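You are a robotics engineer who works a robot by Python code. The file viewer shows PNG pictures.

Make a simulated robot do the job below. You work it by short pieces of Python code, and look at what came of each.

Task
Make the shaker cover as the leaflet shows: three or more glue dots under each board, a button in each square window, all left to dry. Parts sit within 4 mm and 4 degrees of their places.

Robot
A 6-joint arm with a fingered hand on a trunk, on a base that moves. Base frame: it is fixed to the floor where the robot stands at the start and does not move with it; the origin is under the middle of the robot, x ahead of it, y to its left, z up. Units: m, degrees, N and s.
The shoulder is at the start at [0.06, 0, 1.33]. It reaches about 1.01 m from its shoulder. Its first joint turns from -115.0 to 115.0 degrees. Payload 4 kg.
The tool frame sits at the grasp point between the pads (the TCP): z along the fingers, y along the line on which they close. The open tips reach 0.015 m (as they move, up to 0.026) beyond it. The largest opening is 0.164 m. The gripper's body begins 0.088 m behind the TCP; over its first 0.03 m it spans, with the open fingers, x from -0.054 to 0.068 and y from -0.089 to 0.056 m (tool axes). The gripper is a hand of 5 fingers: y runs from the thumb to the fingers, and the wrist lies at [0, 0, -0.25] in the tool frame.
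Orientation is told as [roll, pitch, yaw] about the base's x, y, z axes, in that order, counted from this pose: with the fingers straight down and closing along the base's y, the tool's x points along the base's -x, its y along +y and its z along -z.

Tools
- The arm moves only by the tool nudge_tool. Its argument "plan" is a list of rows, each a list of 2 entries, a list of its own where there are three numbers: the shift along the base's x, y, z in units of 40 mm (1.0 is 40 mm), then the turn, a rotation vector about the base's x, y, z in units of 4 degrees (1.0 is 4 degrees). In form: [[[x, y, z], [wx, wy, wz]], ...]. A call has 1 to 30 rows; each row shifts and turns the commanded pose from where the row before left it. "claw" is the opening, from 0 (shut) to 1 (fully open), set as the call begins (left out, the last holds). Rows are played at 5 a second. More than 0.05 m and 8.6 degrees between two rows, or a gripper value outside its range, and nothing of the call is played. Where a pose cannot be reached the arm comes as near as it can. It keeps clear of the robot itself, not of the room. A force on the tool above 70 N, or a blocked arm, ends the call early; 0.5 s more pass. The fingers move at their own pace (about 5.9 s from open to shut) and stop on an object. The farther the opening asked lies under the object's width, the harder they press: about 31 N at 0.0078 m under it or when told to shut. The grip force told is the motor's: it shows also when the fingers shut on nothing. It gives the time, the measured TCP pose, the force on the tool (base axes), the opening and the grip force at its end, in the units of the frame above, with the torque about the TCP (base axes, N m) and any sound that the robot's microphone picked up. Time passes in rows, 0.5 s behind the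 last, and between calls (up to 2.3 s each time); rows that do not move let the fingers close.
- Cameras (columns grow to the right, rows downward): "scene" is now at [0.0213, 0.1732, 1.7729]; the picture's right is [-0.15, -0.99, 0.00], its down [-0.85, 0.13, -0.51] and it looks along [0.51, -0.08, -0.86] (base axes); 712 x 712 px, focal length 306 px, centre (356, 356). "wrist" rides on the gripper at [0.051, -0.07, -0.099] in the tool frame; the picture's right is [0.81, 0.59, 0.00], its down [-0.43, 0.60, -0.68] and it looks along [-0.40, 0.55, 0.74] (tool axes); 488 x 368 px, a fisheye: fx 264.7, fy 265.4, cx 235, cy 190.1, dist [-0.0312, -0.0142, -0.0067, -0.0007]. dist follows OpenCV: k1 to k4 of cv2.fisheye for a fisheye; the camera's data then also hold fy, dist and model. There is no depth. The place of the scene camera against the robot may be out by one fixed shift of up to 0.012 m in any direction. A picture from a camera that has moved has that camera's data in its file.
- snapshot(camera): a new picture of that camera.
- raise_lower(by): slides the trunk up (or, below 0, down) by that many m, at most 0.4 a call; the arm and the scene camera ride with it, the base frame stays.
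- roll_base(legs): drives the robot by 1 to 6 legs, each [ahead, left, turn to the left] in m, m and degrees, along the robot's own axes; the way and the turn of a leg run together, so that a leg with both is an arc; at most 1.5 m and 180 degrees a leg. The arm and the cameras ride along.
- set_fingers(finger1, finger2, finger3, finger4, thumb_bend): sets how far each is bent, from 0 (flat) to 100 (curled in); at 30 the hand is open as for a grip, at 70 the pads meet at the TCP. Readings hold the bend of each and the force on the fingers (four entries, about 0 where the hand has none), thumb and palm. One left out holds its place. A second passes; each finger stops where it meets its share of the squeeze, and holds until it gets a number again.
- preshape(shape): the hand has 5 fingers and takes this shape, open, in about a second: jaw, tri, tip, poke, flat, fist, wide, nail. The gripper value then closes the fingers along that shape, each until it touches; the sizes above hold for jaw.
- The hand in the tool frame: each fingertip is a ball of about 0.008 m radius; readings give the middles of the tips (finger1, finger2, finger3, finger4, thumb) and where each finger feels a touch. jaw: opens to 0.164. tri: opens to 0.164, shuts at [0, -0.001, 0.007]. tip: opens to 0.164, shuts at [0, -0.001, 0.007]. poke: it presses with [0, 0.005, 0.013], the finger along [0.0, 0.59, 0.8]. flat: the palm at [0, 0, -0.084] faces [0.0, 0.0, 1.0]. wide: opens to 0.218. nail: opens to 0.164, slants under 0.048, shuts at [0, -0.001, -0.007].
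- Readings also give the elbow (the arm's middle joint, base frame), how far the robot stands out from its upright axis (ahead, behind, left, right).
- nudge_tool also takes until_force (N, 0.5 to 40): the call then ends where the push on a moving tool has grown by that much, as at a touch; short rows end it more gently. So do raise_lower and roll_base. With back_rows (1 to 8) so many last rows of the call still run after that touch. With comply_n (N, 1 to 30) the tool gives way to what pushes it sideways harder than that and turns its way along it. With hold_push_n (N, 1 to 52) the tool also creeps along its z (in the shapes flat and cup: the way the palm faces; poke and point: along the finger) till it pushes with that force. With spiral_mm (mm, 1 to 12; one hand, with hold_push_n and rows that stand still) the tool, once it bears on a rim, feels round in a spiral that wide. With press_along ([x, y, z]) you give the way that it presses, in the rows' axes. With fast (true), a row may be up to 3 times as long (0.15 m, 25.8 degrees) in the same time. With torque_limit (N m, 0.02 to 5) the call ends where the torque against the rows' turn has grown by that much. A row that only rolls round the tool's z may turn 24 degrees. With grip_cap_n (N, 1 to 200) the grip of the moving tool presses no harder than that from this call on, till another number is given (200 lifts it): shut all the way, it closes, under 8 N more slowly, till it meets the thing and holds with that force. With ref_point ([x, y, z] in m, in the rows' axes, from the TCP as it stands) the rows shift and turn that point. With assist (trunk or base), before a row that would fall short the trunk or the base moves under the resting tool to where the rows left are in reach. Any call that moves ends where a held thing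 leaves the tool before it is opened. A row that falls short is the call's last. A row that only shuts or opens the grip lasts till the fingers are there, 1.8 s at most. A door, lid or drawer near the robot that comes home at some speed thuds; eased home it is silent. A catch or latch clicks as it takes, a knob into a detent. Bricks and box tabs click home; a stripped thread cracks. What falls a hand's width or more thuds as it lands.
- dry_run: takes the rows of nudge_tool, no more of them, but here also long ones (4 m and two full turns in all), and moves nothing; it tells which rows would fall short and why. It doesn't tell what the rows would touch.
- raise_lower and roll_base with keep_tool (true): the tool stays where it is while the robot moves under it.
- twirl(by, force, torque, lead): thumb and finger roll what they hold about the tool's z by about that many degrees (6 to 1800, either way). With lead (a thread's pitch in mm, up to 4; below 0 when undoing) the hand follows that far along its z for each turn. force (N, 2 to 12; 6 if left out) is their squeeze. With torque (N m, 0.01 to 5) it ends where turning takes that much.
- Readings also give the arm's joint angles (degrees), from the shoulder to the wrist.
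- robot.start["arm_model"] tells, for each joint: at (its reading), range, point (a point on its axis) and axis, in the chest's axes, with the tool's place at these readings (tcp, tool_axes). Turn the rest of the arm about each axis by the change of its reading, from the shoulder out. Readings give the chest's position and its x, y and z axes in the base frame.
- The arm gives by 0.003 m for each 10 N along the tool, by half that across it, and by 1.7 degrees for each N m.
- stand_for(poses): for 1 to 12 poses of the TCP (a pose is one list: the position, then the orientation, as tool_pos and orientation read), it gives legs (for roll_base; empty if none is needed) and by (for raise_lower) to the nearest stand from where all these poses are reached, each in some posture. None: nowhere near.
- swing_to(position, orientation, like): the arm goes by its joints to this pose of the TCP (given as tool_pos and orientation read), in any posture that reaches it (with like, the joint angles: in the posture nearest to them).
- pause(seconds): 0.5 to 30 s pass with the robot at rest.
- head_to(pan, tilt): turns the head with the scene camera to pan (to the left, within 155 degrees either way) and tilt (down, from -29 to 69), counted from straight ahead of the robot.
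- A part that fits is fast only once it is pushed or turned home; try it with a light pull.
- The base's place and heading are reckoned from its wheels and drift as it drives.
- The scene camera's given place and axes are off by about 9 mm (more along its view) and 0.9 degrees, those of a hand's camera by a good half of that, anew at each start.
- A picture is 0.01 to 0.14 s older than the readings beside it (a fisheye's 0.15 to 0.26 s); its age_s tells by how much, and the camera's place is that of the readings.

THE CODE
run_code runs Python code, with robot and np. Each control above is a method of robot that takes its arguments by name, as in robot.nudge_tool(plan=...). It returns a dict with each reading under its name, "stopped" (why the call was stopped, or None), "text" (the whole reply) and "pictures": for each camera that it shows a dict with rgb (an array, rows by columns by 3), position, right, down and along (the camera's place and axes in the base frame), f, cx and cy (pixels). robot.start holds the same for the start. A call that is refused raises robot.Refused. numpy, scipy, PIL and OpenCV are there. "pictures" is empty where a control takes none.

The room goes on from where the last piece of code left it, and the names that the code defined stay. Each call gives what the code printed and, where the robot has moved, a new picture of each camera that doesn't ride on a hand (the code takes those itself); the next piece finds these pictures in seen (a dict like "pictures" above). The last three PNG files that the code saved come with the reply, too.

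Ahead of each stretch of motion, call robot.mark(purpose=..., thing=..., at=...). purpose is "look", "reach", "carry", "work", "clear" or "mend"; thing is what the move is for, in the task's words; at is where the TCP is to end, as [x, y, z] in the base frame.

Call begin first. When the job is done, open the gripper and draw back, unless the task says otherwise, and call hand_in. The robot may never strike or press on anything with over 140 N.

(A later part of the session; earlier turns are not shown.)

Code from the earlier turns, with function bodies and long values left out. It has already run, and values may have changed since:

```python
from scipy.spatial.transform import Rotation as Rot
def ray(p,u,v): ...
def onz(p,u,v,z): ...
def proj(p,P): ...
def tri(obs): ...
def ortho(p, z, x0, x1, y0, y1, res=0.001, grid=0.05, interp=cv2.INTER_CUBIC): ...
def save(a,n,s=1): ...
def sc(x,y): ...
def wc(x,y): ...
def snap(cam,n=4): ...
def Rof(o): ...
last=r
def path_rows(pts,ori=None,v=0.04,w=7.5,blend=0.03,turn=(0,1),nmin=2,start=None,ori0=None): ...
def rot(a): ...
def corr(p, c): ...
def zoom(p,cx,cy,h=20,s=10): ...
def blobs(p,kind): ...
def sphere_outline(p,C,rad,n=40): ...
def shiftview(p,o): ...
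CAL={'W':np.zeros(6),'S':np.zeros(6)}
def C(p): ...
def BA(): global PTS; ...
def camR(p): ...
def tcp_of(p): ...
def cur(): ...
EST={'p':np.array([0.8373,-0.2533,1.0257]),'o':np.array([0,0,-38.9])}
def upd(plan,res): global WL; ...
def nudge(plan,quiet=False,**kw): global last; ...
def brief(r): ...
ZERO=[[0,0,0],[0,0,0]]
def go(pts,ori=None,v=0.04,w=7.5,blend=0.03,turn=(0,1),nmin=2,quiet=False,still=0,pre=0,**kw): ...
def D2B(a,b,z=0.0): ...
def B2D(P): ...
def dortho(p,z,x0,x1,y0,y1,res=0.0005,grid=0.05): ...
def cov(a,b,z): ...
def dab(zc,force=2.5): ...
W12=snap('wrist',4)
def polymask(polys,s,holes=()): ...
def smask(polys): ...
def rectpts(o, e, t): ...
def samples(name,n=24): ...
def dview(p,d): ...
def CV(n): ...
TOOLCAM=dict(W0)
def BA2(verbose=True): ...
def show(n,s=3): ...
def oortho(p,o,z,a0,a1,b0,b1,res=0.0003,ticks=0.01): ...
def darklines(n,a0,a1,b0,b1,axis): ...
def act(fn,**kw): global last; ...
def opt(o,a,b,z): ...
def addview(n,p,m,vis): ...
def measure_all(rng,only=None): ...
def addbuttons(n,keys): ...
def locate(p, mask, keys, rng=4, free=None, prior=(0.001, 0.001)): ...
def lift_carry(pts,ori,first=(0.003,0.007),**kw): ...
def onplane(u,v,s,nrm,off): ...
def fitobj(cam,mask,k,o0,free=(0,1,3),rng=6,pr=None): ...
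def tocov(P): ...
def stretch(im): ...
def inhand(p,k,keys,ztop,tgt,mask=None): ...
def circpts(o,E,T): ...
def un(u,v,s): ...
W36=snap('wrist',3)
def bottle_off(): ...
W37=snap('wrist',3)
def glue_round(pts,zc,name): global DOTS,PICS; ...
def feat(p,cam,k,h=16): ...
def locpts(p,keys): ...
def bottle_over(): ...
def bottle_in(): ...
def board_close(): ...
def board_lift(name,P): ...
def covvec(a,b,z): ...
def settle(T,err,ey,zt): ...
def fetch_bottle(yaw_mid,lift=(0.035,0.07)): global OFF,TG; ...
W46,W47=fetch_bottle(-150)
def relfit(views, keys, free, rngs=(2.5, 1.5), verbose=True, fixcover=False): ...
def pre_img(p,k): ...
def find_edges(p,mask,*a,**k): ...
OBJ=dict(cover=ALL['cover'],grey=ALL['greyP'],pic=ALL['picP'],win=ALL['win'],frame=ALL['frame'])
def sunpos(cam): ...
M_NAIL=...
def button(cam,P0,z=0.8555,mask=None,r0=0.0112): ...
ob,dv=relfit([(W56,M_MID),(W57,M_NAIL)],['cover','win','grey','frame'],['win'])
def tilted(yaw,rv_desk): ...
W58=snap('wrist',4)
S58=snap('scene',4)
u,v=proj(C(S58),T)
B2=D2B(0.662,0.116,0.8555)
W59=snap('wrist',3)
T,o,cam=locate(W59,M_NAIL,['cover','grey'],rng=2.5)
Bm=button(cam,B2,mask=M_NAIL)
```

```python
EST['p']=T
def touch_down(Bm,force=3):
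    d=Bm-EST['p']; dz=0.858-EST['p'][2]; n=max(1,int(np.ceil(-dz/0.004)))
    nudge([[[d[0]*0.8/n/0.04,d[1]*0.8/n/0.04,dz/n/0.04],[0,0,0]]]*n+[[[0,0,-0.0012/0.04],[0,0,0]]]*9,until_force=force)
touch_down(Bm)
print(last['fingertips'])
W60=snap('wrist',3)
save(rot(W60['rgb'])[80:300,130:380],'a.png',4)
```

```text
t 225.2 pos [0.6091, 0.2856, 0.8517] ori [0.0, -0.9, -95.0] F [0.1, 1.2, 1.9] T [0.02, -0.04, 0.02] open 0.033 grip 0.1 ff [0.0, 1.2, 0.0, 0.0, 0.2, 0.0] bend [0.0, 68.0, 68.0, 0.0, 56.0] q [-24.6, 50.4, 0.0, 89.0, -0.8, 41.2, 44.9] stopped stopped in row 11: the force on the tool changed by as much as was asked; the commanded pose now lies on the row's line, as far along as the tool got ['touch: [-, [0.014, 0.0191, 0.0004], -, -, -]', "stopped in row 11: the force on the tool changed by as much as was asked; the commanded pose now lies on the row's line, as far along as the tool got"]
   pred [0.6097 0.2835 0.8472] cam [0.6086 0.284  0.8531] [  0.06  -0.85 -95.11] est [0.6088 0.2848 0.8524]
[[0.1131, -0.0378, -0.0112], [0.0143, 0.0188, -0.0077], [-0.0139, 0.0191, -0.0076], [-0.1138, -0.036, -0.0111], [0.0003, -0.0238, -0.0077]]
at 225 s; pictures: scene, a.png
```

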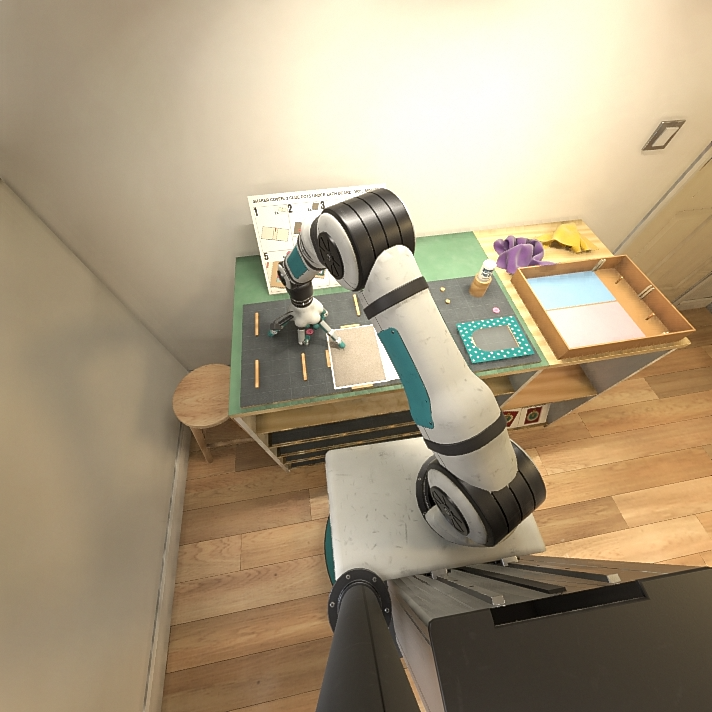

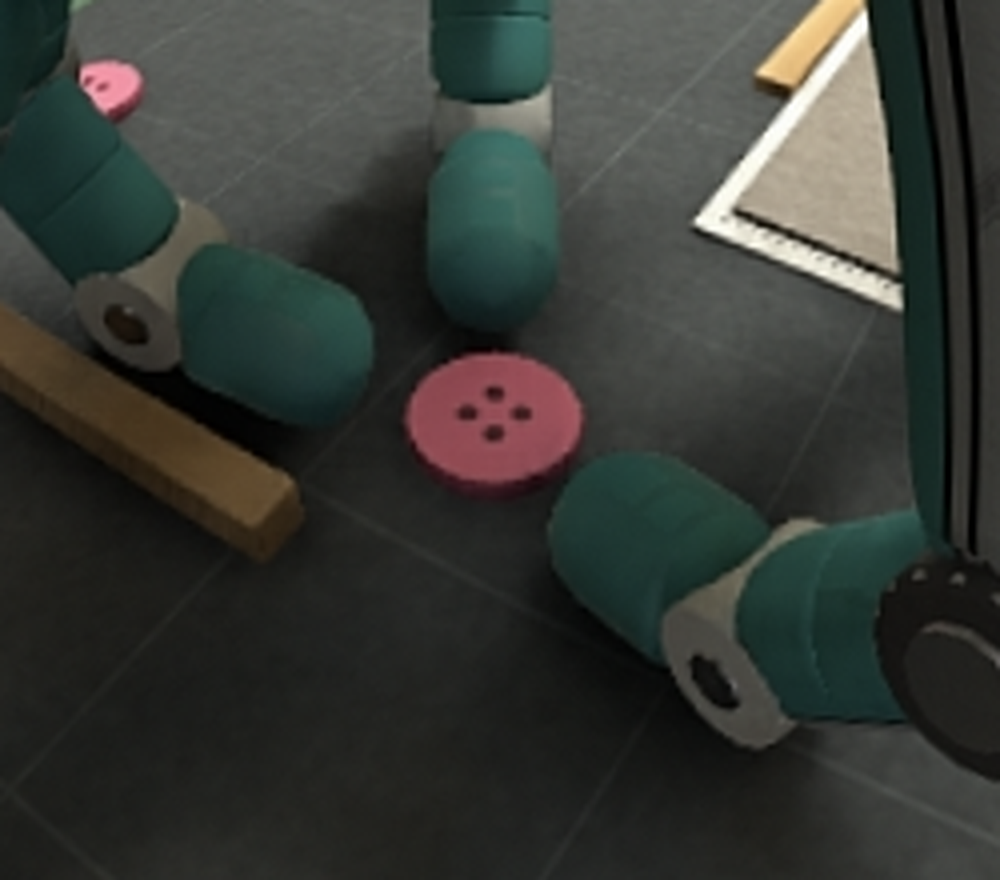

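```python
nudge([ZERO]*7,claw=0.0,grip_cap_n=5,hold_push_n=3)
print(last['fingertips'])
W61=snap('wrist',2)
WIN=[opt(OBJ['win'],s*0.021,l,0.8604) for l in(-0.001,-0.043) for s in(-1,1)]
print([np.round(tocov(w_),4) for w_ in WIN])
robot.mark(purpose='carry',thing='button',at=[*WIN[2][:2],0.862])
nudge([[[0,0,0.004/0.04],[0,0,0]]]+[[[0,0,0.008/0.04],[0,0,0]]]*2+[ZERO])
print(last['fingertips'])
W62=snap('wrist',2)
save(np.hstack([rot(p['rgb'])[110:270,170:340] for p in(W61,W62)]),'a.png',4)
```

```text
t 227.8 pos [0.6072, 0.285, 0.8551] ori [-0.4, -0.9, -95.0] F [-0.4, 0.5, 5.5] T [0.05, 0.2, 0.0] open 0.0165 grip 4.8 ff [2.6, 2.2, 2.8, 2.4, 4.1, 0.0] bend [11.0, 72.0, 72.0, 11.0, 60.0] q [-24.4, 50.2, 0.0, 88.7, -0.5, 41.8, 44.4] stopped None ['mean force: [-0.3, -0.06, 4.45]', 'touch: [[0.1061, -0.0338, 0.0016], [0.007, 0.0085, -0.0017], [-0.0058, 0.0092, -0.0016], [-0.107, -0.0337, 0.0009], [0.0006, -0.0099, -0.0026]]']
   pred [0.6088 0.2848 0.8524] cam [0.6094 0.2853 0.8565] [ -0.31  -0.94 -95.01] est [0.6087 0.2849 0.8536]
[[0.1062, -0.0334, -0.0045], [0.0108, 0.0136, -0.0076], [-0.0086, 0.0124, -0.0068], [-0.1069, -0.0337, -0.0054], [-0.0005, -0.016, -0.0084]]
[array([ 0.0004, -0.0801]), array([ 0.0003, -0.1221]), array([-0.0416, -0.0799]), array([-0.0417, -0.1219])]
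t 228.8 pos [0.6104, 0.2864, 0.8743] ori [-0.1, -0.9, -95.1] F [-0.2, 0.2, 0.2] T [0.02, 0.01, -0.01] open 0.0163 grip 4.7 ff [0.0, 2.2, 2.7, 0.1, 3.9, 0.0] bend [15.0, 72.0, 72.0, 18.0, 60.0] q [-24.4, 48.2, 0.0, 89.3, -0.8, 43.1, 44.7] stopped None ['touch: [-, [0.0065, 0.0088, -0.0014], [-0.0062, 0.0093, -0.0009], -, [0.0003, -0.0101, -0.0015]]']
   pred [0.6087 0.2849 0.8736] cam [0.6112 0.2844 0.8741] [ -0.09  -0.94 -95.01] est [0.6094 0.2851 0.8738]
[[0.1012, -0.0333, -0.001], [0.0097, 0.013, -0.0068], [-0.0086, 0.0124, -0.0068], [-0.0997, -0.0335, 0.0007], [-0.0005, -0.016, -0.0084]]
at 229 s; pictures: scene, a.png
```

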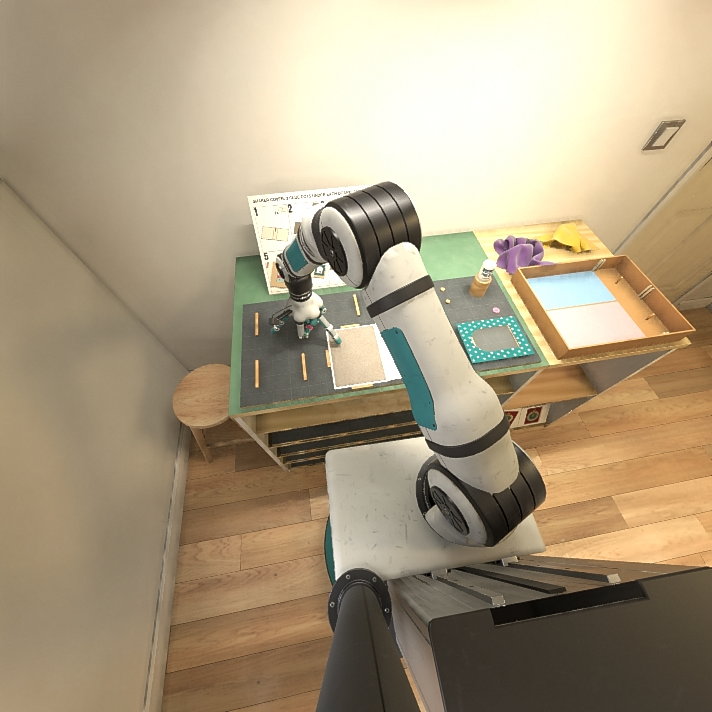

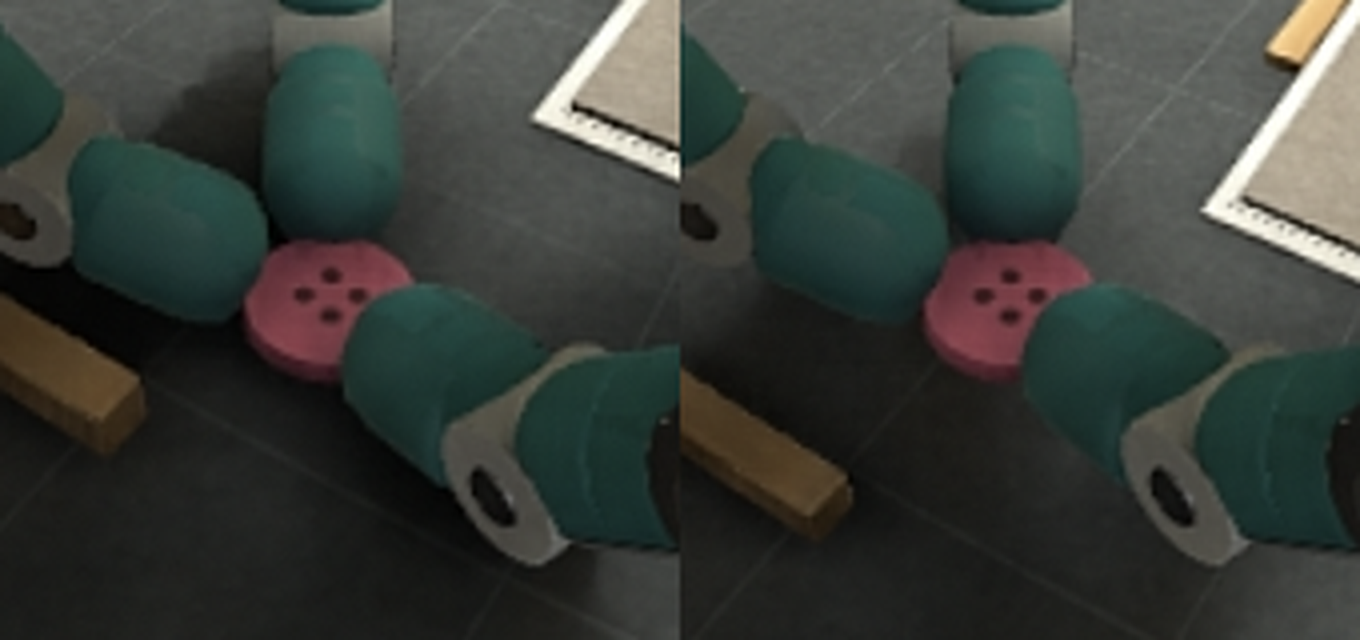

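```python
def button_to(i,yaw=-98,h=0.885):
    W_=WIN[i]
    robot.mark(purpose='carry',thing='button',at=[W_[0],W_[1],0.864])
    e=EST['p'].copy()
    go([[*(e[:2]*0.9+W_[:2]*0.1),max(h,e[2])],[W_[0],W_[1],0.885],[W_[0],W_[1],0.8665]],[0,0,yaw],v=0.035,blend=0.015,turn=(0.1,0.85),still=3)
    p=snap('wrist',3)
    T,o,cam=locate(p,M_NAIL,['win','frame','grey'],rng=3)
    Bm=button(cam,T,z=T[2]+0.0025,mask=None)
    print('off window (mm)',1000*(tocov(Bm)-tocov(W_)),'tcp',1000*(tocov(T)-tocov(W_)),T[2],last['fingertips'])
    EST['p']=T
    return p,T,Bm
act(robot.set_fingers,finger1=0,finger4=0)
W63,T,Bm=button_to(2)
save(rot(W63['rgb']),'a.png',2.4)
```

```text
t 229.7 pos [0.6101, 0.2864, 0.8746] ori [-0.1, -0.9, -95.0] F [-1.1, 0.5, 0.0] T [-0.01, -0.01, 0.01] open 0.0875 grip 4.2 ff [0.1, 2.1, 2.5, 0.0, 3.9, 0.0] bend [15.0, 72.0, 72.0, 18.0, 60.0] q [-24.5, 48.1, 0.0, 89.3, -0.8, 43.1, 44.7] stopped None ['mean force: [-0.21, 0.05, 0.22]', 'touch: [-, [0.0072, 0.0082, -0.0016], [-0.005, 0.0084, -0.0007], -, [0.0, -0.0098, -0.0021]]']
  tips [[0.101, -0.0332, -0.0004], [0.0097, 0.013, -0.0068], [-0.0086, 0.0124, -0.0068], [-0.1003, -0.032, -0.0009], [-0.0005, -0.016, -0.0084]]
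t 233.0 pos [0.5527, -0.055, 0.8667] ori [0.0, 0.1, -97.9] F [-0.1, -0.5, 0.7] T [0.0, 0.02, -0.01] open 0.0875 grip 4.1 ff [0.1, 2.1, 2.5, 0.0, 3.9, 0.0] bend [16.0, 72.0, 72.0, 18.0, 60.0] q [10.5, 30.2, 0.0, 127.3, 0.4, 22.5, 11.6] stopped None ['mean force: [0.21, -0.01, -0.02]', 'touch: [-, [0.0081, 0.0095, -0.0018], [-0.0061, 0.0081, -0.0006], -, [-0.0005, -0.0091, -0.0021]]']
   pred [ 0.5542 -0.0546  0.8665] cam [ 0.5525 -0.0557  0.8666] [ -0.04   0.04 -97.99] est [ 0.5532 -0.0551  0.8666]
locate {'win': 45, 'frame': 7, 'grey': 2} rms 0.29 [ 0.6 -0.5 -0.7  0.3  0.   0.3] tcp [ 0.5531 -0.0562  0.8659] [ -0.05   0.05 -97.97]
button [ 0.5524 -0.0558  0.8684  0.011 ] desk [ 0.5191 -0.1969  0.8684] 33
off window (mm) [-2.0686 -0.6871] tcp [-1.4837 -1.2595] 0.8659424203860489 [[0.101, -0.0332, -0.0004], [0.0097, 0.013, -0.0068], [-0.0086, 0.0124, -0.0068], [-0.1003, -0.032, -0.0009], [-0.0005, -0.016, -0.0084]]
at 233 s; pictures: scene, a.png
```

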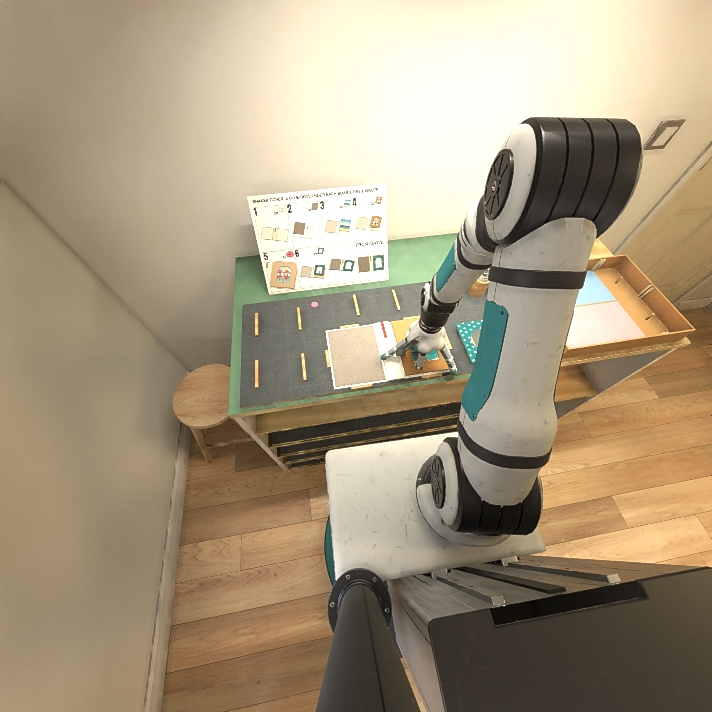

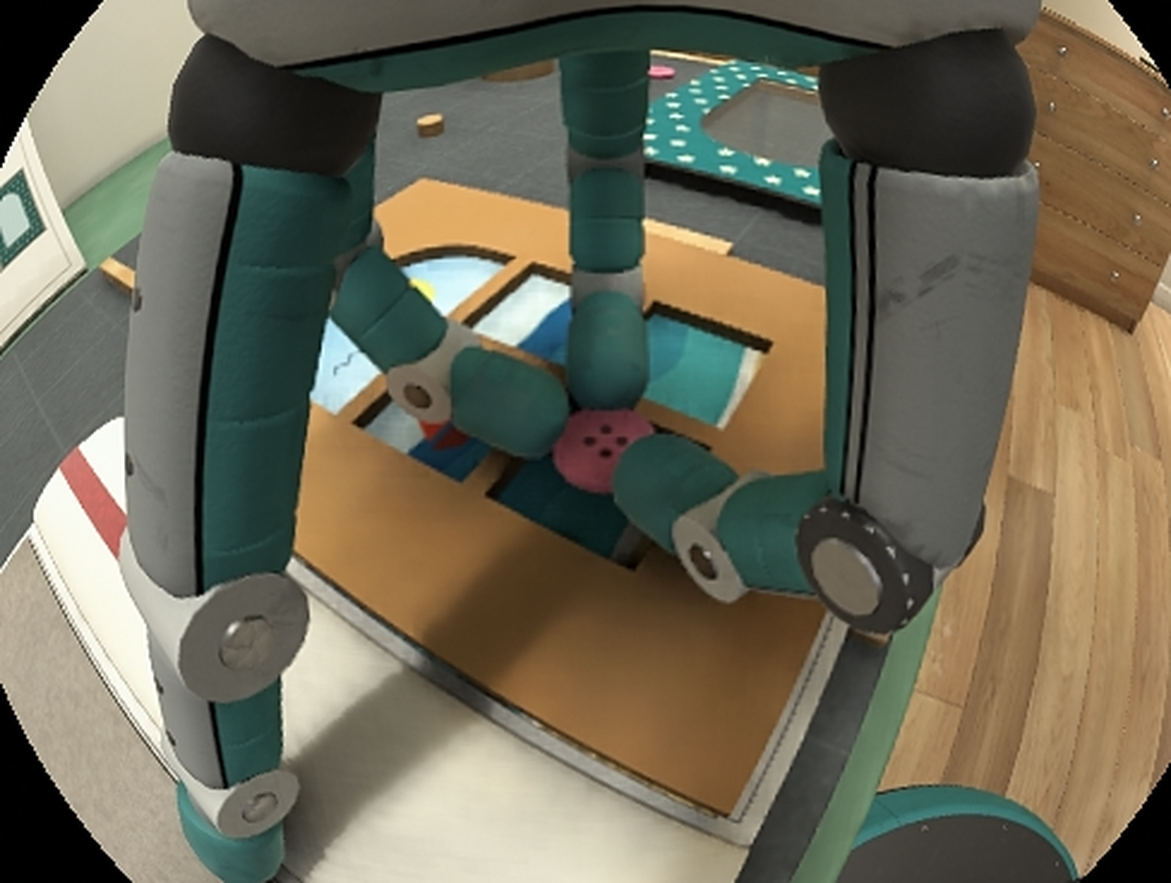

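```python
def button_drop(T,Bm,i):
    robot.mark(purpose='clear',thing='button',at=[T[0],T[1],0.885])
    d=(WIN[i]-Bm)*[0.7,0.7,0]
    if np.linalg.norm(d)>0.002: nudge([[list(d/0.04),[0,0,0]],ZERO],quiet=True)
    nudge([ZERO]*3,claw=0.2)
    p=snap('wrist',2); print(last['shape'],last['fingertips'])
    return p
W64=button_drop(T,Bm,2)
save(rot(W64['rgb']),'a.png',2.4)
```

```text
t 234.7 pos [0.5528, -0.0549, 0.8667] ori [0.0, 0.1, -97.9] F [-0.5, 0.0, -0.7] T [0.0, -0.02, -0.02] open 0.0325 grip 0.1 ff [0.1, 0.0, 0.1, 0.1, 0.0, 0.0] bend [0.0, 68.0, 67.0, 0.0, 56.0] q [10.5, 30.2, 0.0, 127.3, 0.4, 22.5, 11.7] stopped None ['mean force: [-0.01, 0.08, 0.23]']
   pred [ 0.5531 -0.0562  0.8659] cam [ 0.5527 -0.0557  0.8667] [ -0.04   0.04 -98.01] est [ 0.553  -0.0559  0.8662]
nail [[0.1128, -0.0371, -0.0102], [0.0148, 0.0193, -0.0072], [-0.0137, 0.0198, -0.0067], [-0.1109, -0.0357, -0.0098], [0.0001, -0.0236, -0.0084]]
at 235 s; pictures: scene, a.png
```

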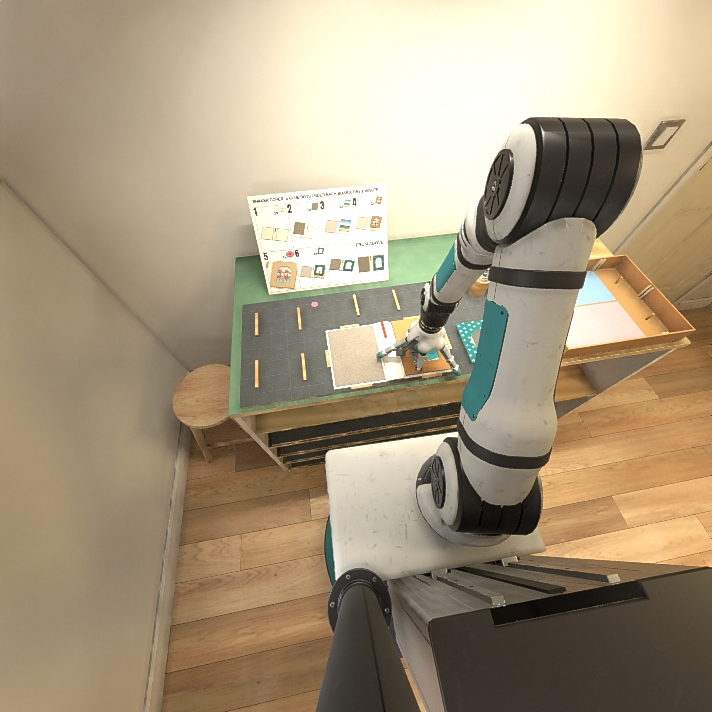

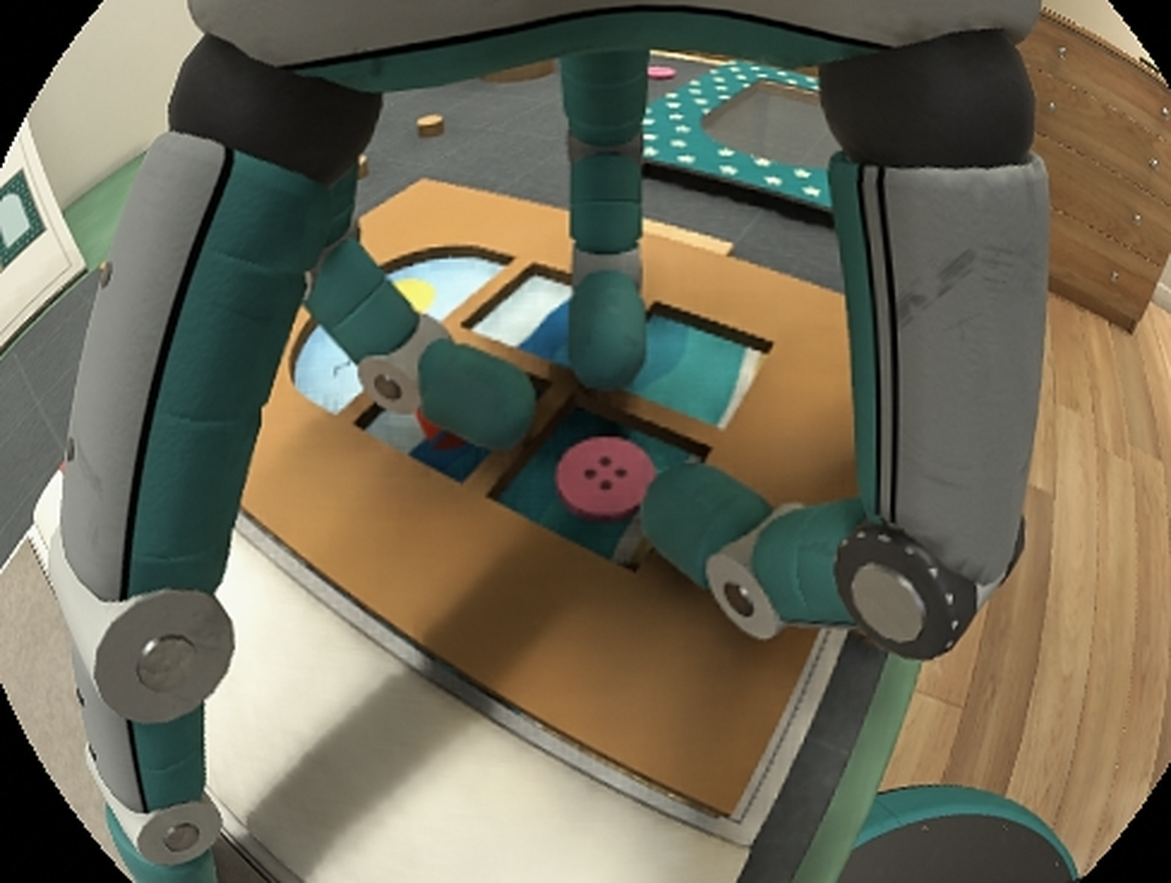

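```python
def button_over(B,ori,keys,h=0.885,z=0.868):
    robot.mark(purpose='reach',thing='button',at=[B[0],B[1],0.8525])
    e=EST['p'].copy()
    go([[*(e[:2]*0.95+B[:2]*0.05),h],[B[0],B[1],h],[B[0],B[1],z]],ori,v=0.035,blend=0.015,turn=(0.1,0.85),still=3)
    p=snap('wrist',3)
    T,o,cam=locate(p,M_NAIL,keys,rng=2.5) if keys else (*tcp_of(p),C(p))
    Bm=button(cam,B,mask=M_NAIL); print(B2D(Bm-T)); EST['p']=T
    return p,Bm
W65,Bm=button_over(PTS['b1'],[0,0,-98],['cover','grey'])
save(rot(W65['rgb']),'a.png',2)
```

```text
t 238.8 pos [0.7223, 0.2881, 0.8677] ori [0.1, 0.1, -97.9] F [0.5, 0.2, 0.8] T [0.01, 0.02, 0.0] open 0.0325 grip 0.1 ff [0.0, 0.0, 0.0, 0.0, 0.1, 0.0] bend [0.0, 68.0, 67.0, 0.0, 56.0] q [-18.4, 61.3, 0.0, 64.6, 0.2, 53.9, 40.9] stopped None ['mean force: [-0.06, 0.03, 0.03]']
   pred [0.722  0.2873 0.868 ] cam [0.7211 0.2869 0.8682] [ -0.07   0.03 -97.91] est [0.7219 0.2874 0.868 ]
locate {'cover': 20, 'grey': 43} rms 0.58 [ 0.8 -0.2 -1.3  0.6 -0.1  0.3] tcp [0.7219 0.2867 0.8668] [ -0.07   0.07 -97.89]
button [0.7222 0.2881 0.8555 0.0105] desk [0.7721 0.0914 0.8555] 38
[ 0.0006  0.0013 -0.0113]
at 239 s; pictures: scene, a.png
```

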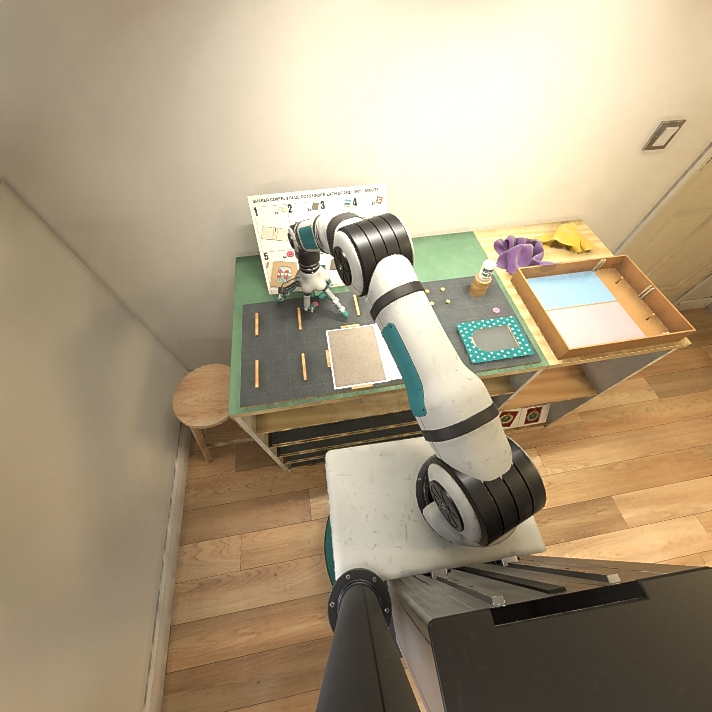

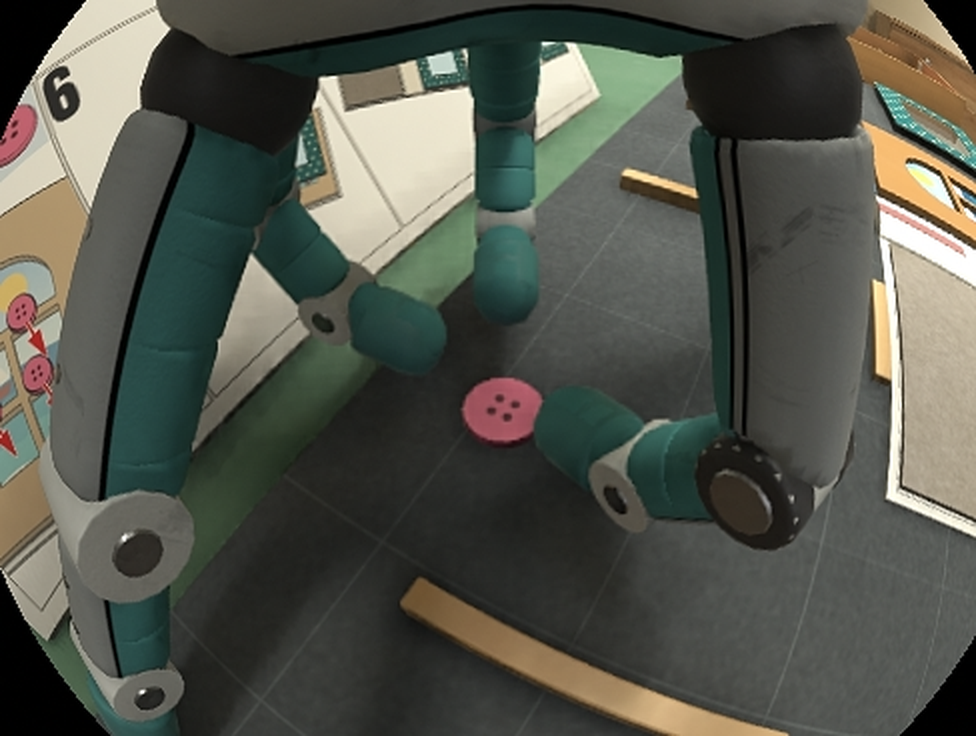

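```python
def button_pick(Bm,i):
    touch_down(Bm)
    assert last['stopped'] and EST['p'][2]<0.8545 and max(last['finger forces'][0],last['finger forces'][3],last['finger forces'][5])<0.5
    nudge([ZERO]*6,claw=0.0,grip_cap_n=5,hold_push_n=3)
    assert 0.012<last['opening']<0.021
    act(robot.set_fingers,finger1=0,finger4=0)
    robot.mark(purpose='carry',thing='button',at=[*WIN[i][:2],0.864])
    nudge([[[0,0,0.004/0.04],[0,0,0]]]+[[[0,0,0.008/0.04],[0,0,0]]]*2)
    assert not last['stopped'] and last['finger forces'][4]>2
button_pick(Bm,0)
W66,T,Bm=button_to(0)
save(rot(W66['rgb']),'a.png',2)
```

```text
t 241.7 pos [0.7238, 0.2902, 0.8523] ori [0.1, 0.1, -97.9] F [0.8, 0.0, 1.0] T [-0.05, 0.0, 0.03] open 0.0333 grip 0.0 ff [0.0, 0.0, 1.1, 0.1, 0.2, 0.0] bend [0.0, 68.0, 68.0, 0.0, 56.0] q [-18.5, 63.4, 0.0, 63.0, 0.1, 53.4, 41.0] stopped stopped in row 12: the force on the tool changed by as much as was asked; the commanded pose now lies on the row's line, as far along as the tool got ['touch: [-, -, [-0.014, 0.0194, 0.0001], -, -]', "stopped in row 12: the force on the tool changed by as much as was asked; the commanded pose now lies on the row's line, as far along as the tool got"]
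   pred [0.7221 0.2878 0.8472] cam [0.7253 0.2888 0.852 ] [  0.08   0.04 -97.89] est [0.7246 0.2895 0.8521]
t 244.0 pos [0.7234, 0.2883, 0.8545] ori [-0.3, -0.1, -98.0] F [-1.2, -0.6, 5.5] T [-0.11, 0.23, 0.01] open 0.0164 grip 6.0 ff [2.2, 3.0, 2.4, 3.6, 4.6, 0.0] bend [12.0, 72.0, 72.0, 13.0, 60.0] q [-18.4, 63.4, 0.0, 62.8, 0.3, 54.0, 40.8] stopped None ['mean force: [0.13, -0.19, 4.25]', 'touch: [[0.104, -0.0332, 0.0028], [0.0059, 0.0096, -0.0023], [-0.0059, 0.008, -0.0023], [-0.1042, -0.033, 0.0032], [0.0001, -0.0102, -0.0018]]']
   pred [0.7246 0.2895 0.8521] cam [0.7233 0.2872 0.8554] [ -0.33  -0.01 -98.02] est [0.7241 0.2889 0.8531]
t 245.3 pos [0.7235, 0.2891, 0.8518] ori [-0.1, 0.2, -97.9] F [0.5, -0.9, 1.2] T [0.0, 0.03, -0.03] open 0.0945 grip 5.2 ff [0.5, 2.3, 2.8, 0.4, 4.2, 0.0] bend [10.0, 72.0, 72.0, 10.0, 60.0] q [-18.4, 63.3, 0.0, 63.2, 0.4, 53.3, 40.8] stopped None ['mean force: [0.1, -0.46, 3.76]', 'touch: [[0.1082, -0.0357, 0.0008], [0.0066, 0.0086, -0.0021], [-0.0068, 0.0075, -0.001], [-0.1083, -0.035, 0.0014], [0.0008, -0.0105, -0.0016]]']
  tips [[0.1079, -0.0338, -0.0054], [0.009, 0.0135, -0.0067], [-0.0088, 0.013, -0.0076], [-0.1077, -0.035, -0.0069], [0.0004, -0.0161, -0.0077]]
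t 246.3 pos [0.7246, 0.2896, 0.8725] ori [-0.1, 0.1, -97.9] F [0.2, 0.3, 0.0] T [-0.02, 0.0, 0.03] open 0.0978 grip 3.8 ff [0.0, 1.9, 2.4, 0.0, 3.9, 0.1] bend [4.0, 72.0, 72.0, 11.0, 60.0] q [-18.4, 61.4, 0.0, 63.8, 0.2, 54.7, 40.9] stopped None ['touch: [-, [0.0067, 0.0093, -0.0001], [-0.0057, 0.008, 0.0007], -, [0.0007, -0.0098, -0.002]]']
   pred [0.724  0.2887 0.8729] cam [0.7235 0.2883 0.8718] [ -0.01   0.03 -97.93] est [0.724  0.2888 0.8726]
t 249.7 pos [0.593, -0.0438, 0.8675] ori [0.0, 0.1, -97.9] F [-0.4, 0.2, 0.2] T [0.02, 0.01, 0.02] open 0.0979 grip 3.4 ff [0.0, 1.9, 2.3, 0.1, 3.8, 0.0] bend [4.0, 71.0, 72.0, 11.0, 60.0] q [9.4, 33.5, 0.0, 120.1, 0.3, 26.3, 12.9] stopped None ['mean force: [0.05, -0.02, 0.08]', 'touch: [-, [0.0074, 0.0092, -0.0007], [-0.0062, 0.0078, -0.0002], -, [0.0009, -0.0099, -0.0016]]']
   pred [ 0.5946 -0.0431  0.8665] cam [ 0.5917 -0.044   0.8674] [ -0.     0.04 -97.88] est [ 0.5932 -0.0436  0.8671]
locate {'win': 58, 'frame': 12, 'grey': 3} rms 0.23 [ 0.7 -0.5 -0.1  0.1 -0.1  0.1] tcp [ 0.5924 -0.0445  0.8673] [  0.     0.05 -97.88]
button [ 0.5912 -0.0432  0.8698  0.0109] desk [ 0.5599 -0.1947  0.8698] 32
off window (mm) [-3.2522  0.8522] tcp [-2.4219 -0.7623] 0.8673003682486708 [[0.111, -0.0363, -0.0093], [0.009, 0.0135, -0.0067], [-0.0088, 0.013, -0.0076], [-0.1072, -0.0352, -0.0058], [0.0004, -0.0161, -0.0077]]
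at 250 s; pictures: scene, a.png
```

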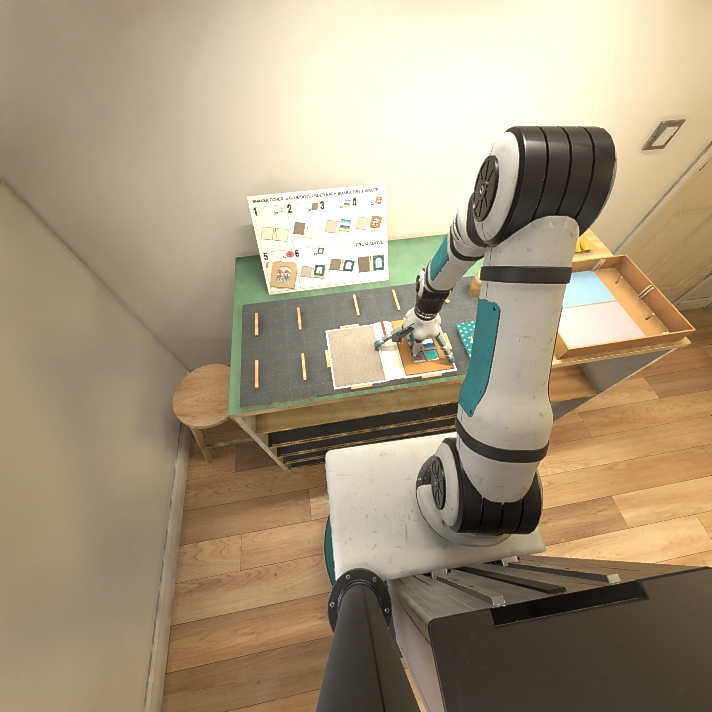

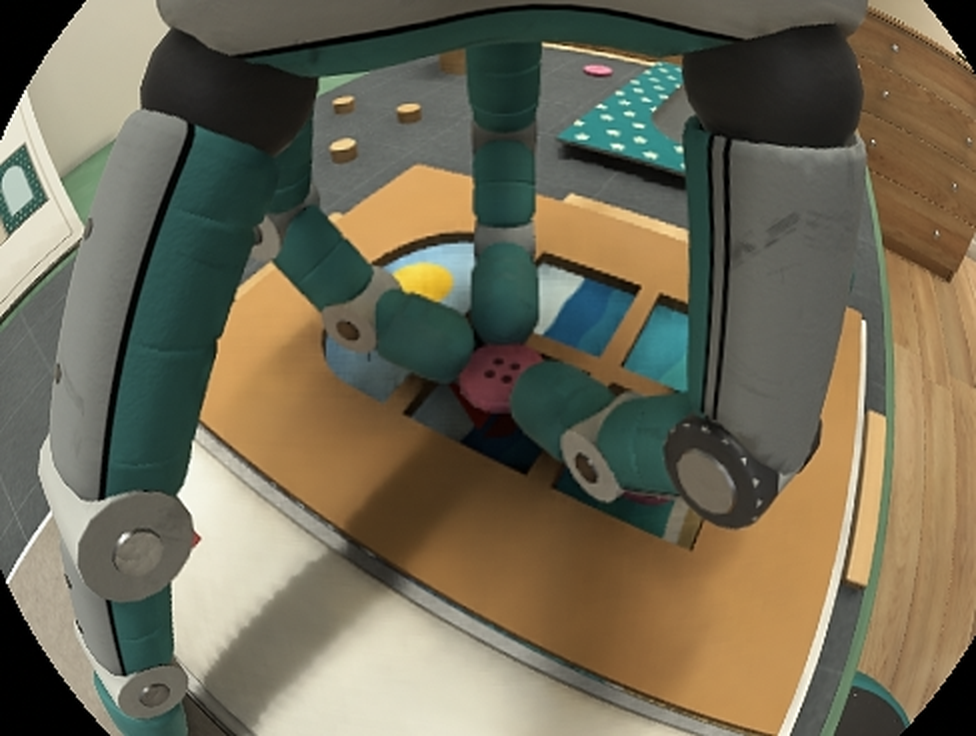

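```python
def button_drop(T,Bm,i):
    d=(WIN[i]-Bm)*[0.7,0.7,0]; d[2]=min(0,0.8637-T[2])
    nudge([[list(d/2/0.04),[0,0,0]]]*2+[ZERO],until_force=2,quiet=True)
    robot.mark(purpose='clear',thing='button',at=[T[0],T[1],0.885])
    nudge([ZERO]*3,claw=0.2)
    p=snap('wrist',2); print(last['shape'],last['fingertips'])
    return p
W67=button_drop(T,Bm,0)
save(rot(W67['rgb'])[60:330,100:420],'a.png',2.5)
save(np.hstack([dortho(CV('W2'),0.852,0.55,1.0,-0.72,-0.38,0.0005,0.02),dortho(C(W36),0.852,0.55,1.0,-0.72,-0.38,0.0005,0.02)]),'b.png')
save(np.hstack([rot(W12['rgb'])[100:368,280:488],rot(W37['rgb'])[50:318,280:488]]),'c.png',3.4)
```

```text
t 252.0 pos [0.5947, -0.0435, 0.8647] ori [-0.1, 0.1, -97.9] F [0.1, -1.0, -0.2] T [0.01, 0.02, -0.03] open 0.0329 grip 0.0 ff [0.0, 0.1, 0.0, 0.0, 0.0, 0.0] bend [0.0, 67.0, 67.0, 0.0, 56.0] q [9.5, 34.3, 0.0, 119.4, 0.4, 26.2, 12.8] stopped None ['mean force: [0.08, -0.07, -0.23]']
   pred [ 0.5949 -0.0445  0.8638] cam [ 0.5953 -0.0455  0.8637] [ -0.     0.06 -97.92] est [ 0.5949 -0.0445  0.864 ]
nail [[0.1132, -0.0361, -0.0104], [0.0138, 0.02, -0.0067], [-0.0138, 0.0196, -0.0081], [-0.1129, -0.037, -0.0111], [0.0004, -0.0241, -0.0078]]
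at 252 s; pictures: scene, a.png, b.png, c.png
```

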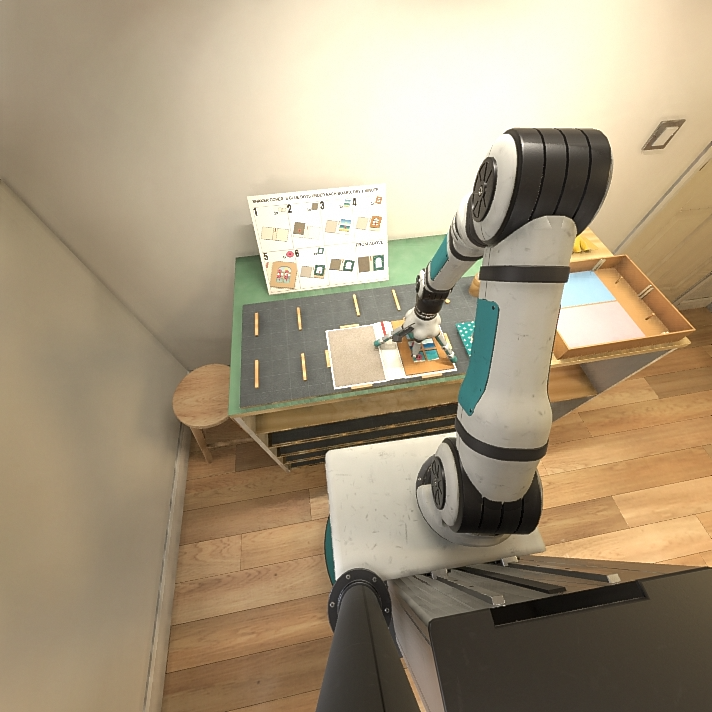

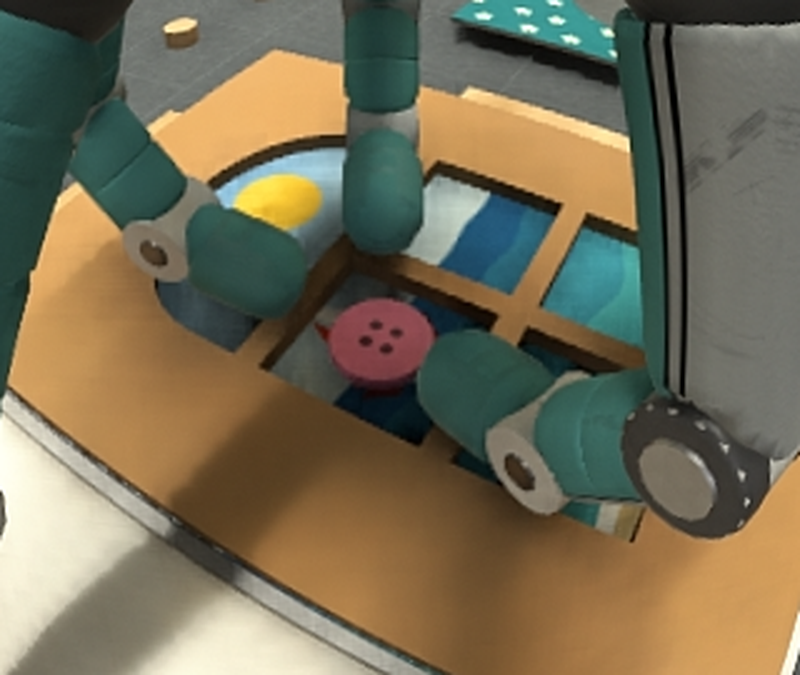

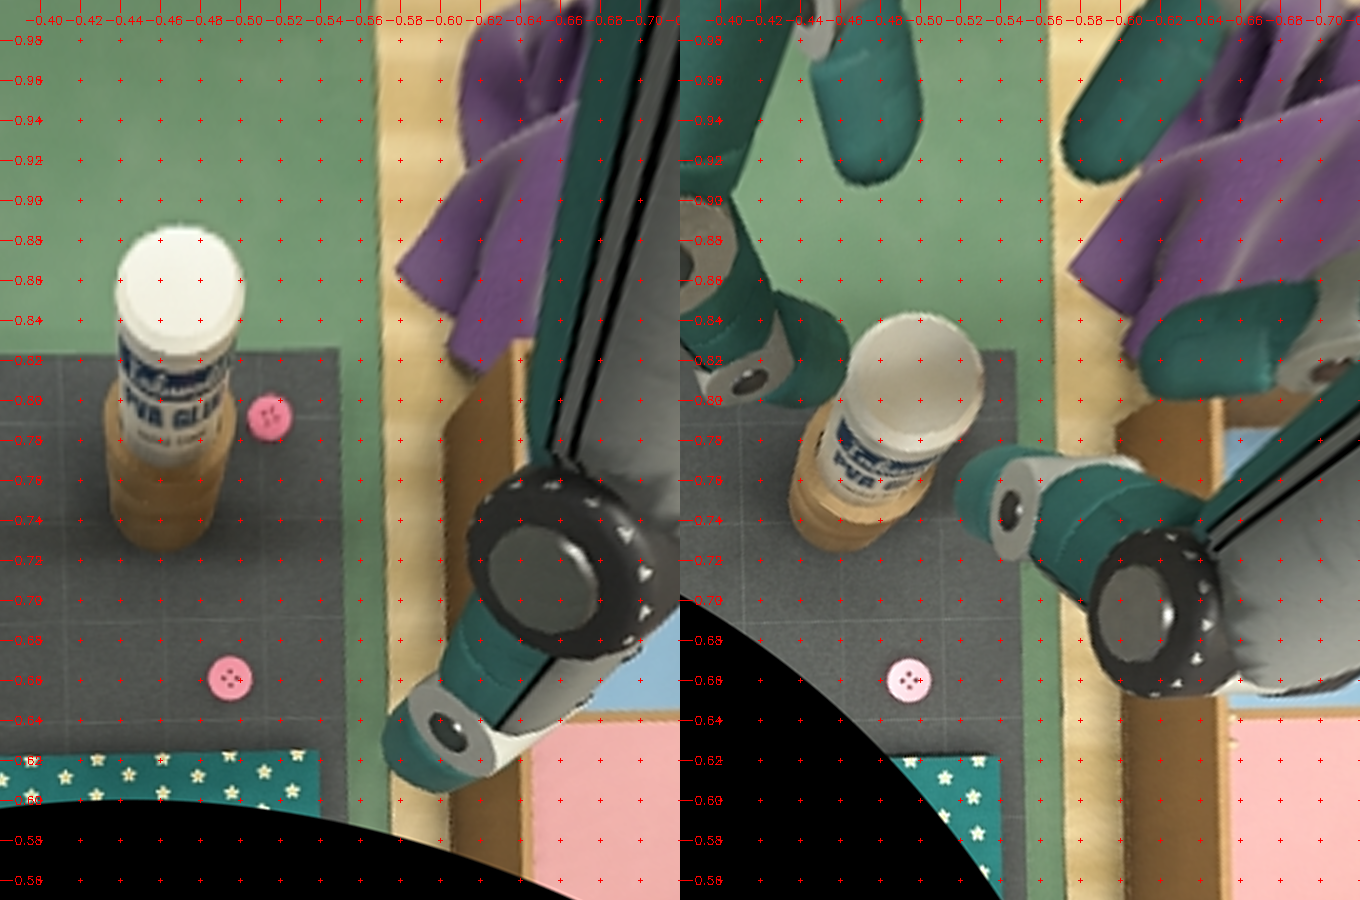

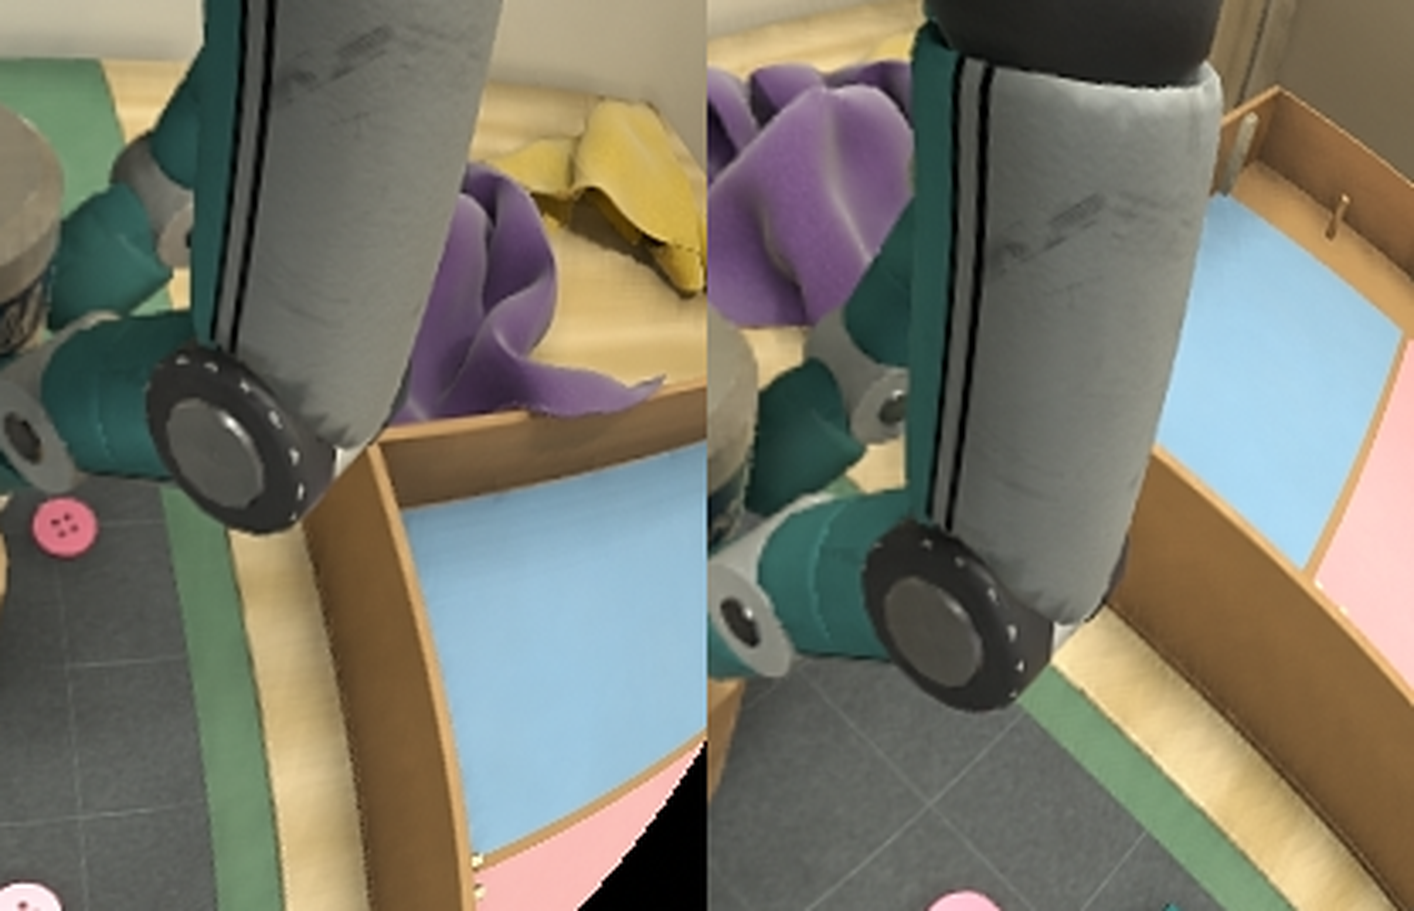

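```python
tc=corr(TOOLCAM,CAL['W'])
jt=[onplane(890,607,2.4,[1,0,0],0.013)[1:],onplane(741,598,2.4,[1,0,0],0.011)[1:]]; print('thumb',jt)
u1=np.array([np.cos(np.radians(-18)),np.sin(np.radians(-18)),0]); n1=np.array([u1[1],-u1[0],0])
js=[onplane(181,659,2.4,n1,0.011),onplane(182,836,2.4,n1,0.0095)]; js=[(j@u1,j[2]) for j in js]; print('spare',js)
u2=np.array([np.cos(np.radians(54)),np.sin(np.radians(54)),0]); n2=np.array([u2[1],-u2[0],0])
j=onplane(386,386,2.4,n2,0.0095); print('f2 distal',j@u2,j[2])
for px,py in[(272,105),(930,105)]:
    print(onplane(px,py,2.4,n1 if px<500 else [1,0,0],0.0))
print('box corner',B2D(tri([(CV('W12'),*un(280+372/3.4,100+440/3.4,1)),(CV('W2'),*un(982,520,2.6))])[0]))
print('b4',button(CV('W12'),PTS['b4']),button(CV('W2'),PTS['b4']),'b3',button(C(W47),PTS['b3']))
HD=B2D(np.array([0.8441,-0.2515,0.915])); print(HD)
```

```text
thumb [array([-0.0648, -0.0472]), array([-0.0469, -0.0206])]
spare [(np.float64(0.07907346911639777), np.float64(-0.05501062113940242)), (np.float64(0.10202534142517983), np.float64(-0.030700910664400255))]
f2 distal 0.04404257900916 -0.015807951381477392
[ 0.0438 -0.0142 -0.0879]
[ 0.     -0.0458 -0.0871]
box corner [ 0.7841 -0.6037  0.9085]
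button [ 0.8952 -0.2918  0.8555  0.0106] desk [ 0.7892 -0.5135  0.8555] 48
button [ 0.8953 -0.2921  0.8555  0.0109] desk [ 0.7891 -0.5139  0.8555] 48
button [ 0.7663 -0.3067  0.8555  0.0108] desk [ 0.6608 -0.4946  0.8555] 48
b4 [ 0.8952 -0.2918  0.8555] [ 0.8953 -0.2921  0.8555] b3 [ 0.7663 -0.3067  0.8555]
[ 0.7502 -0.4614  0.915 ]
at 252 s; pictures: none, as the robot has not moved
```

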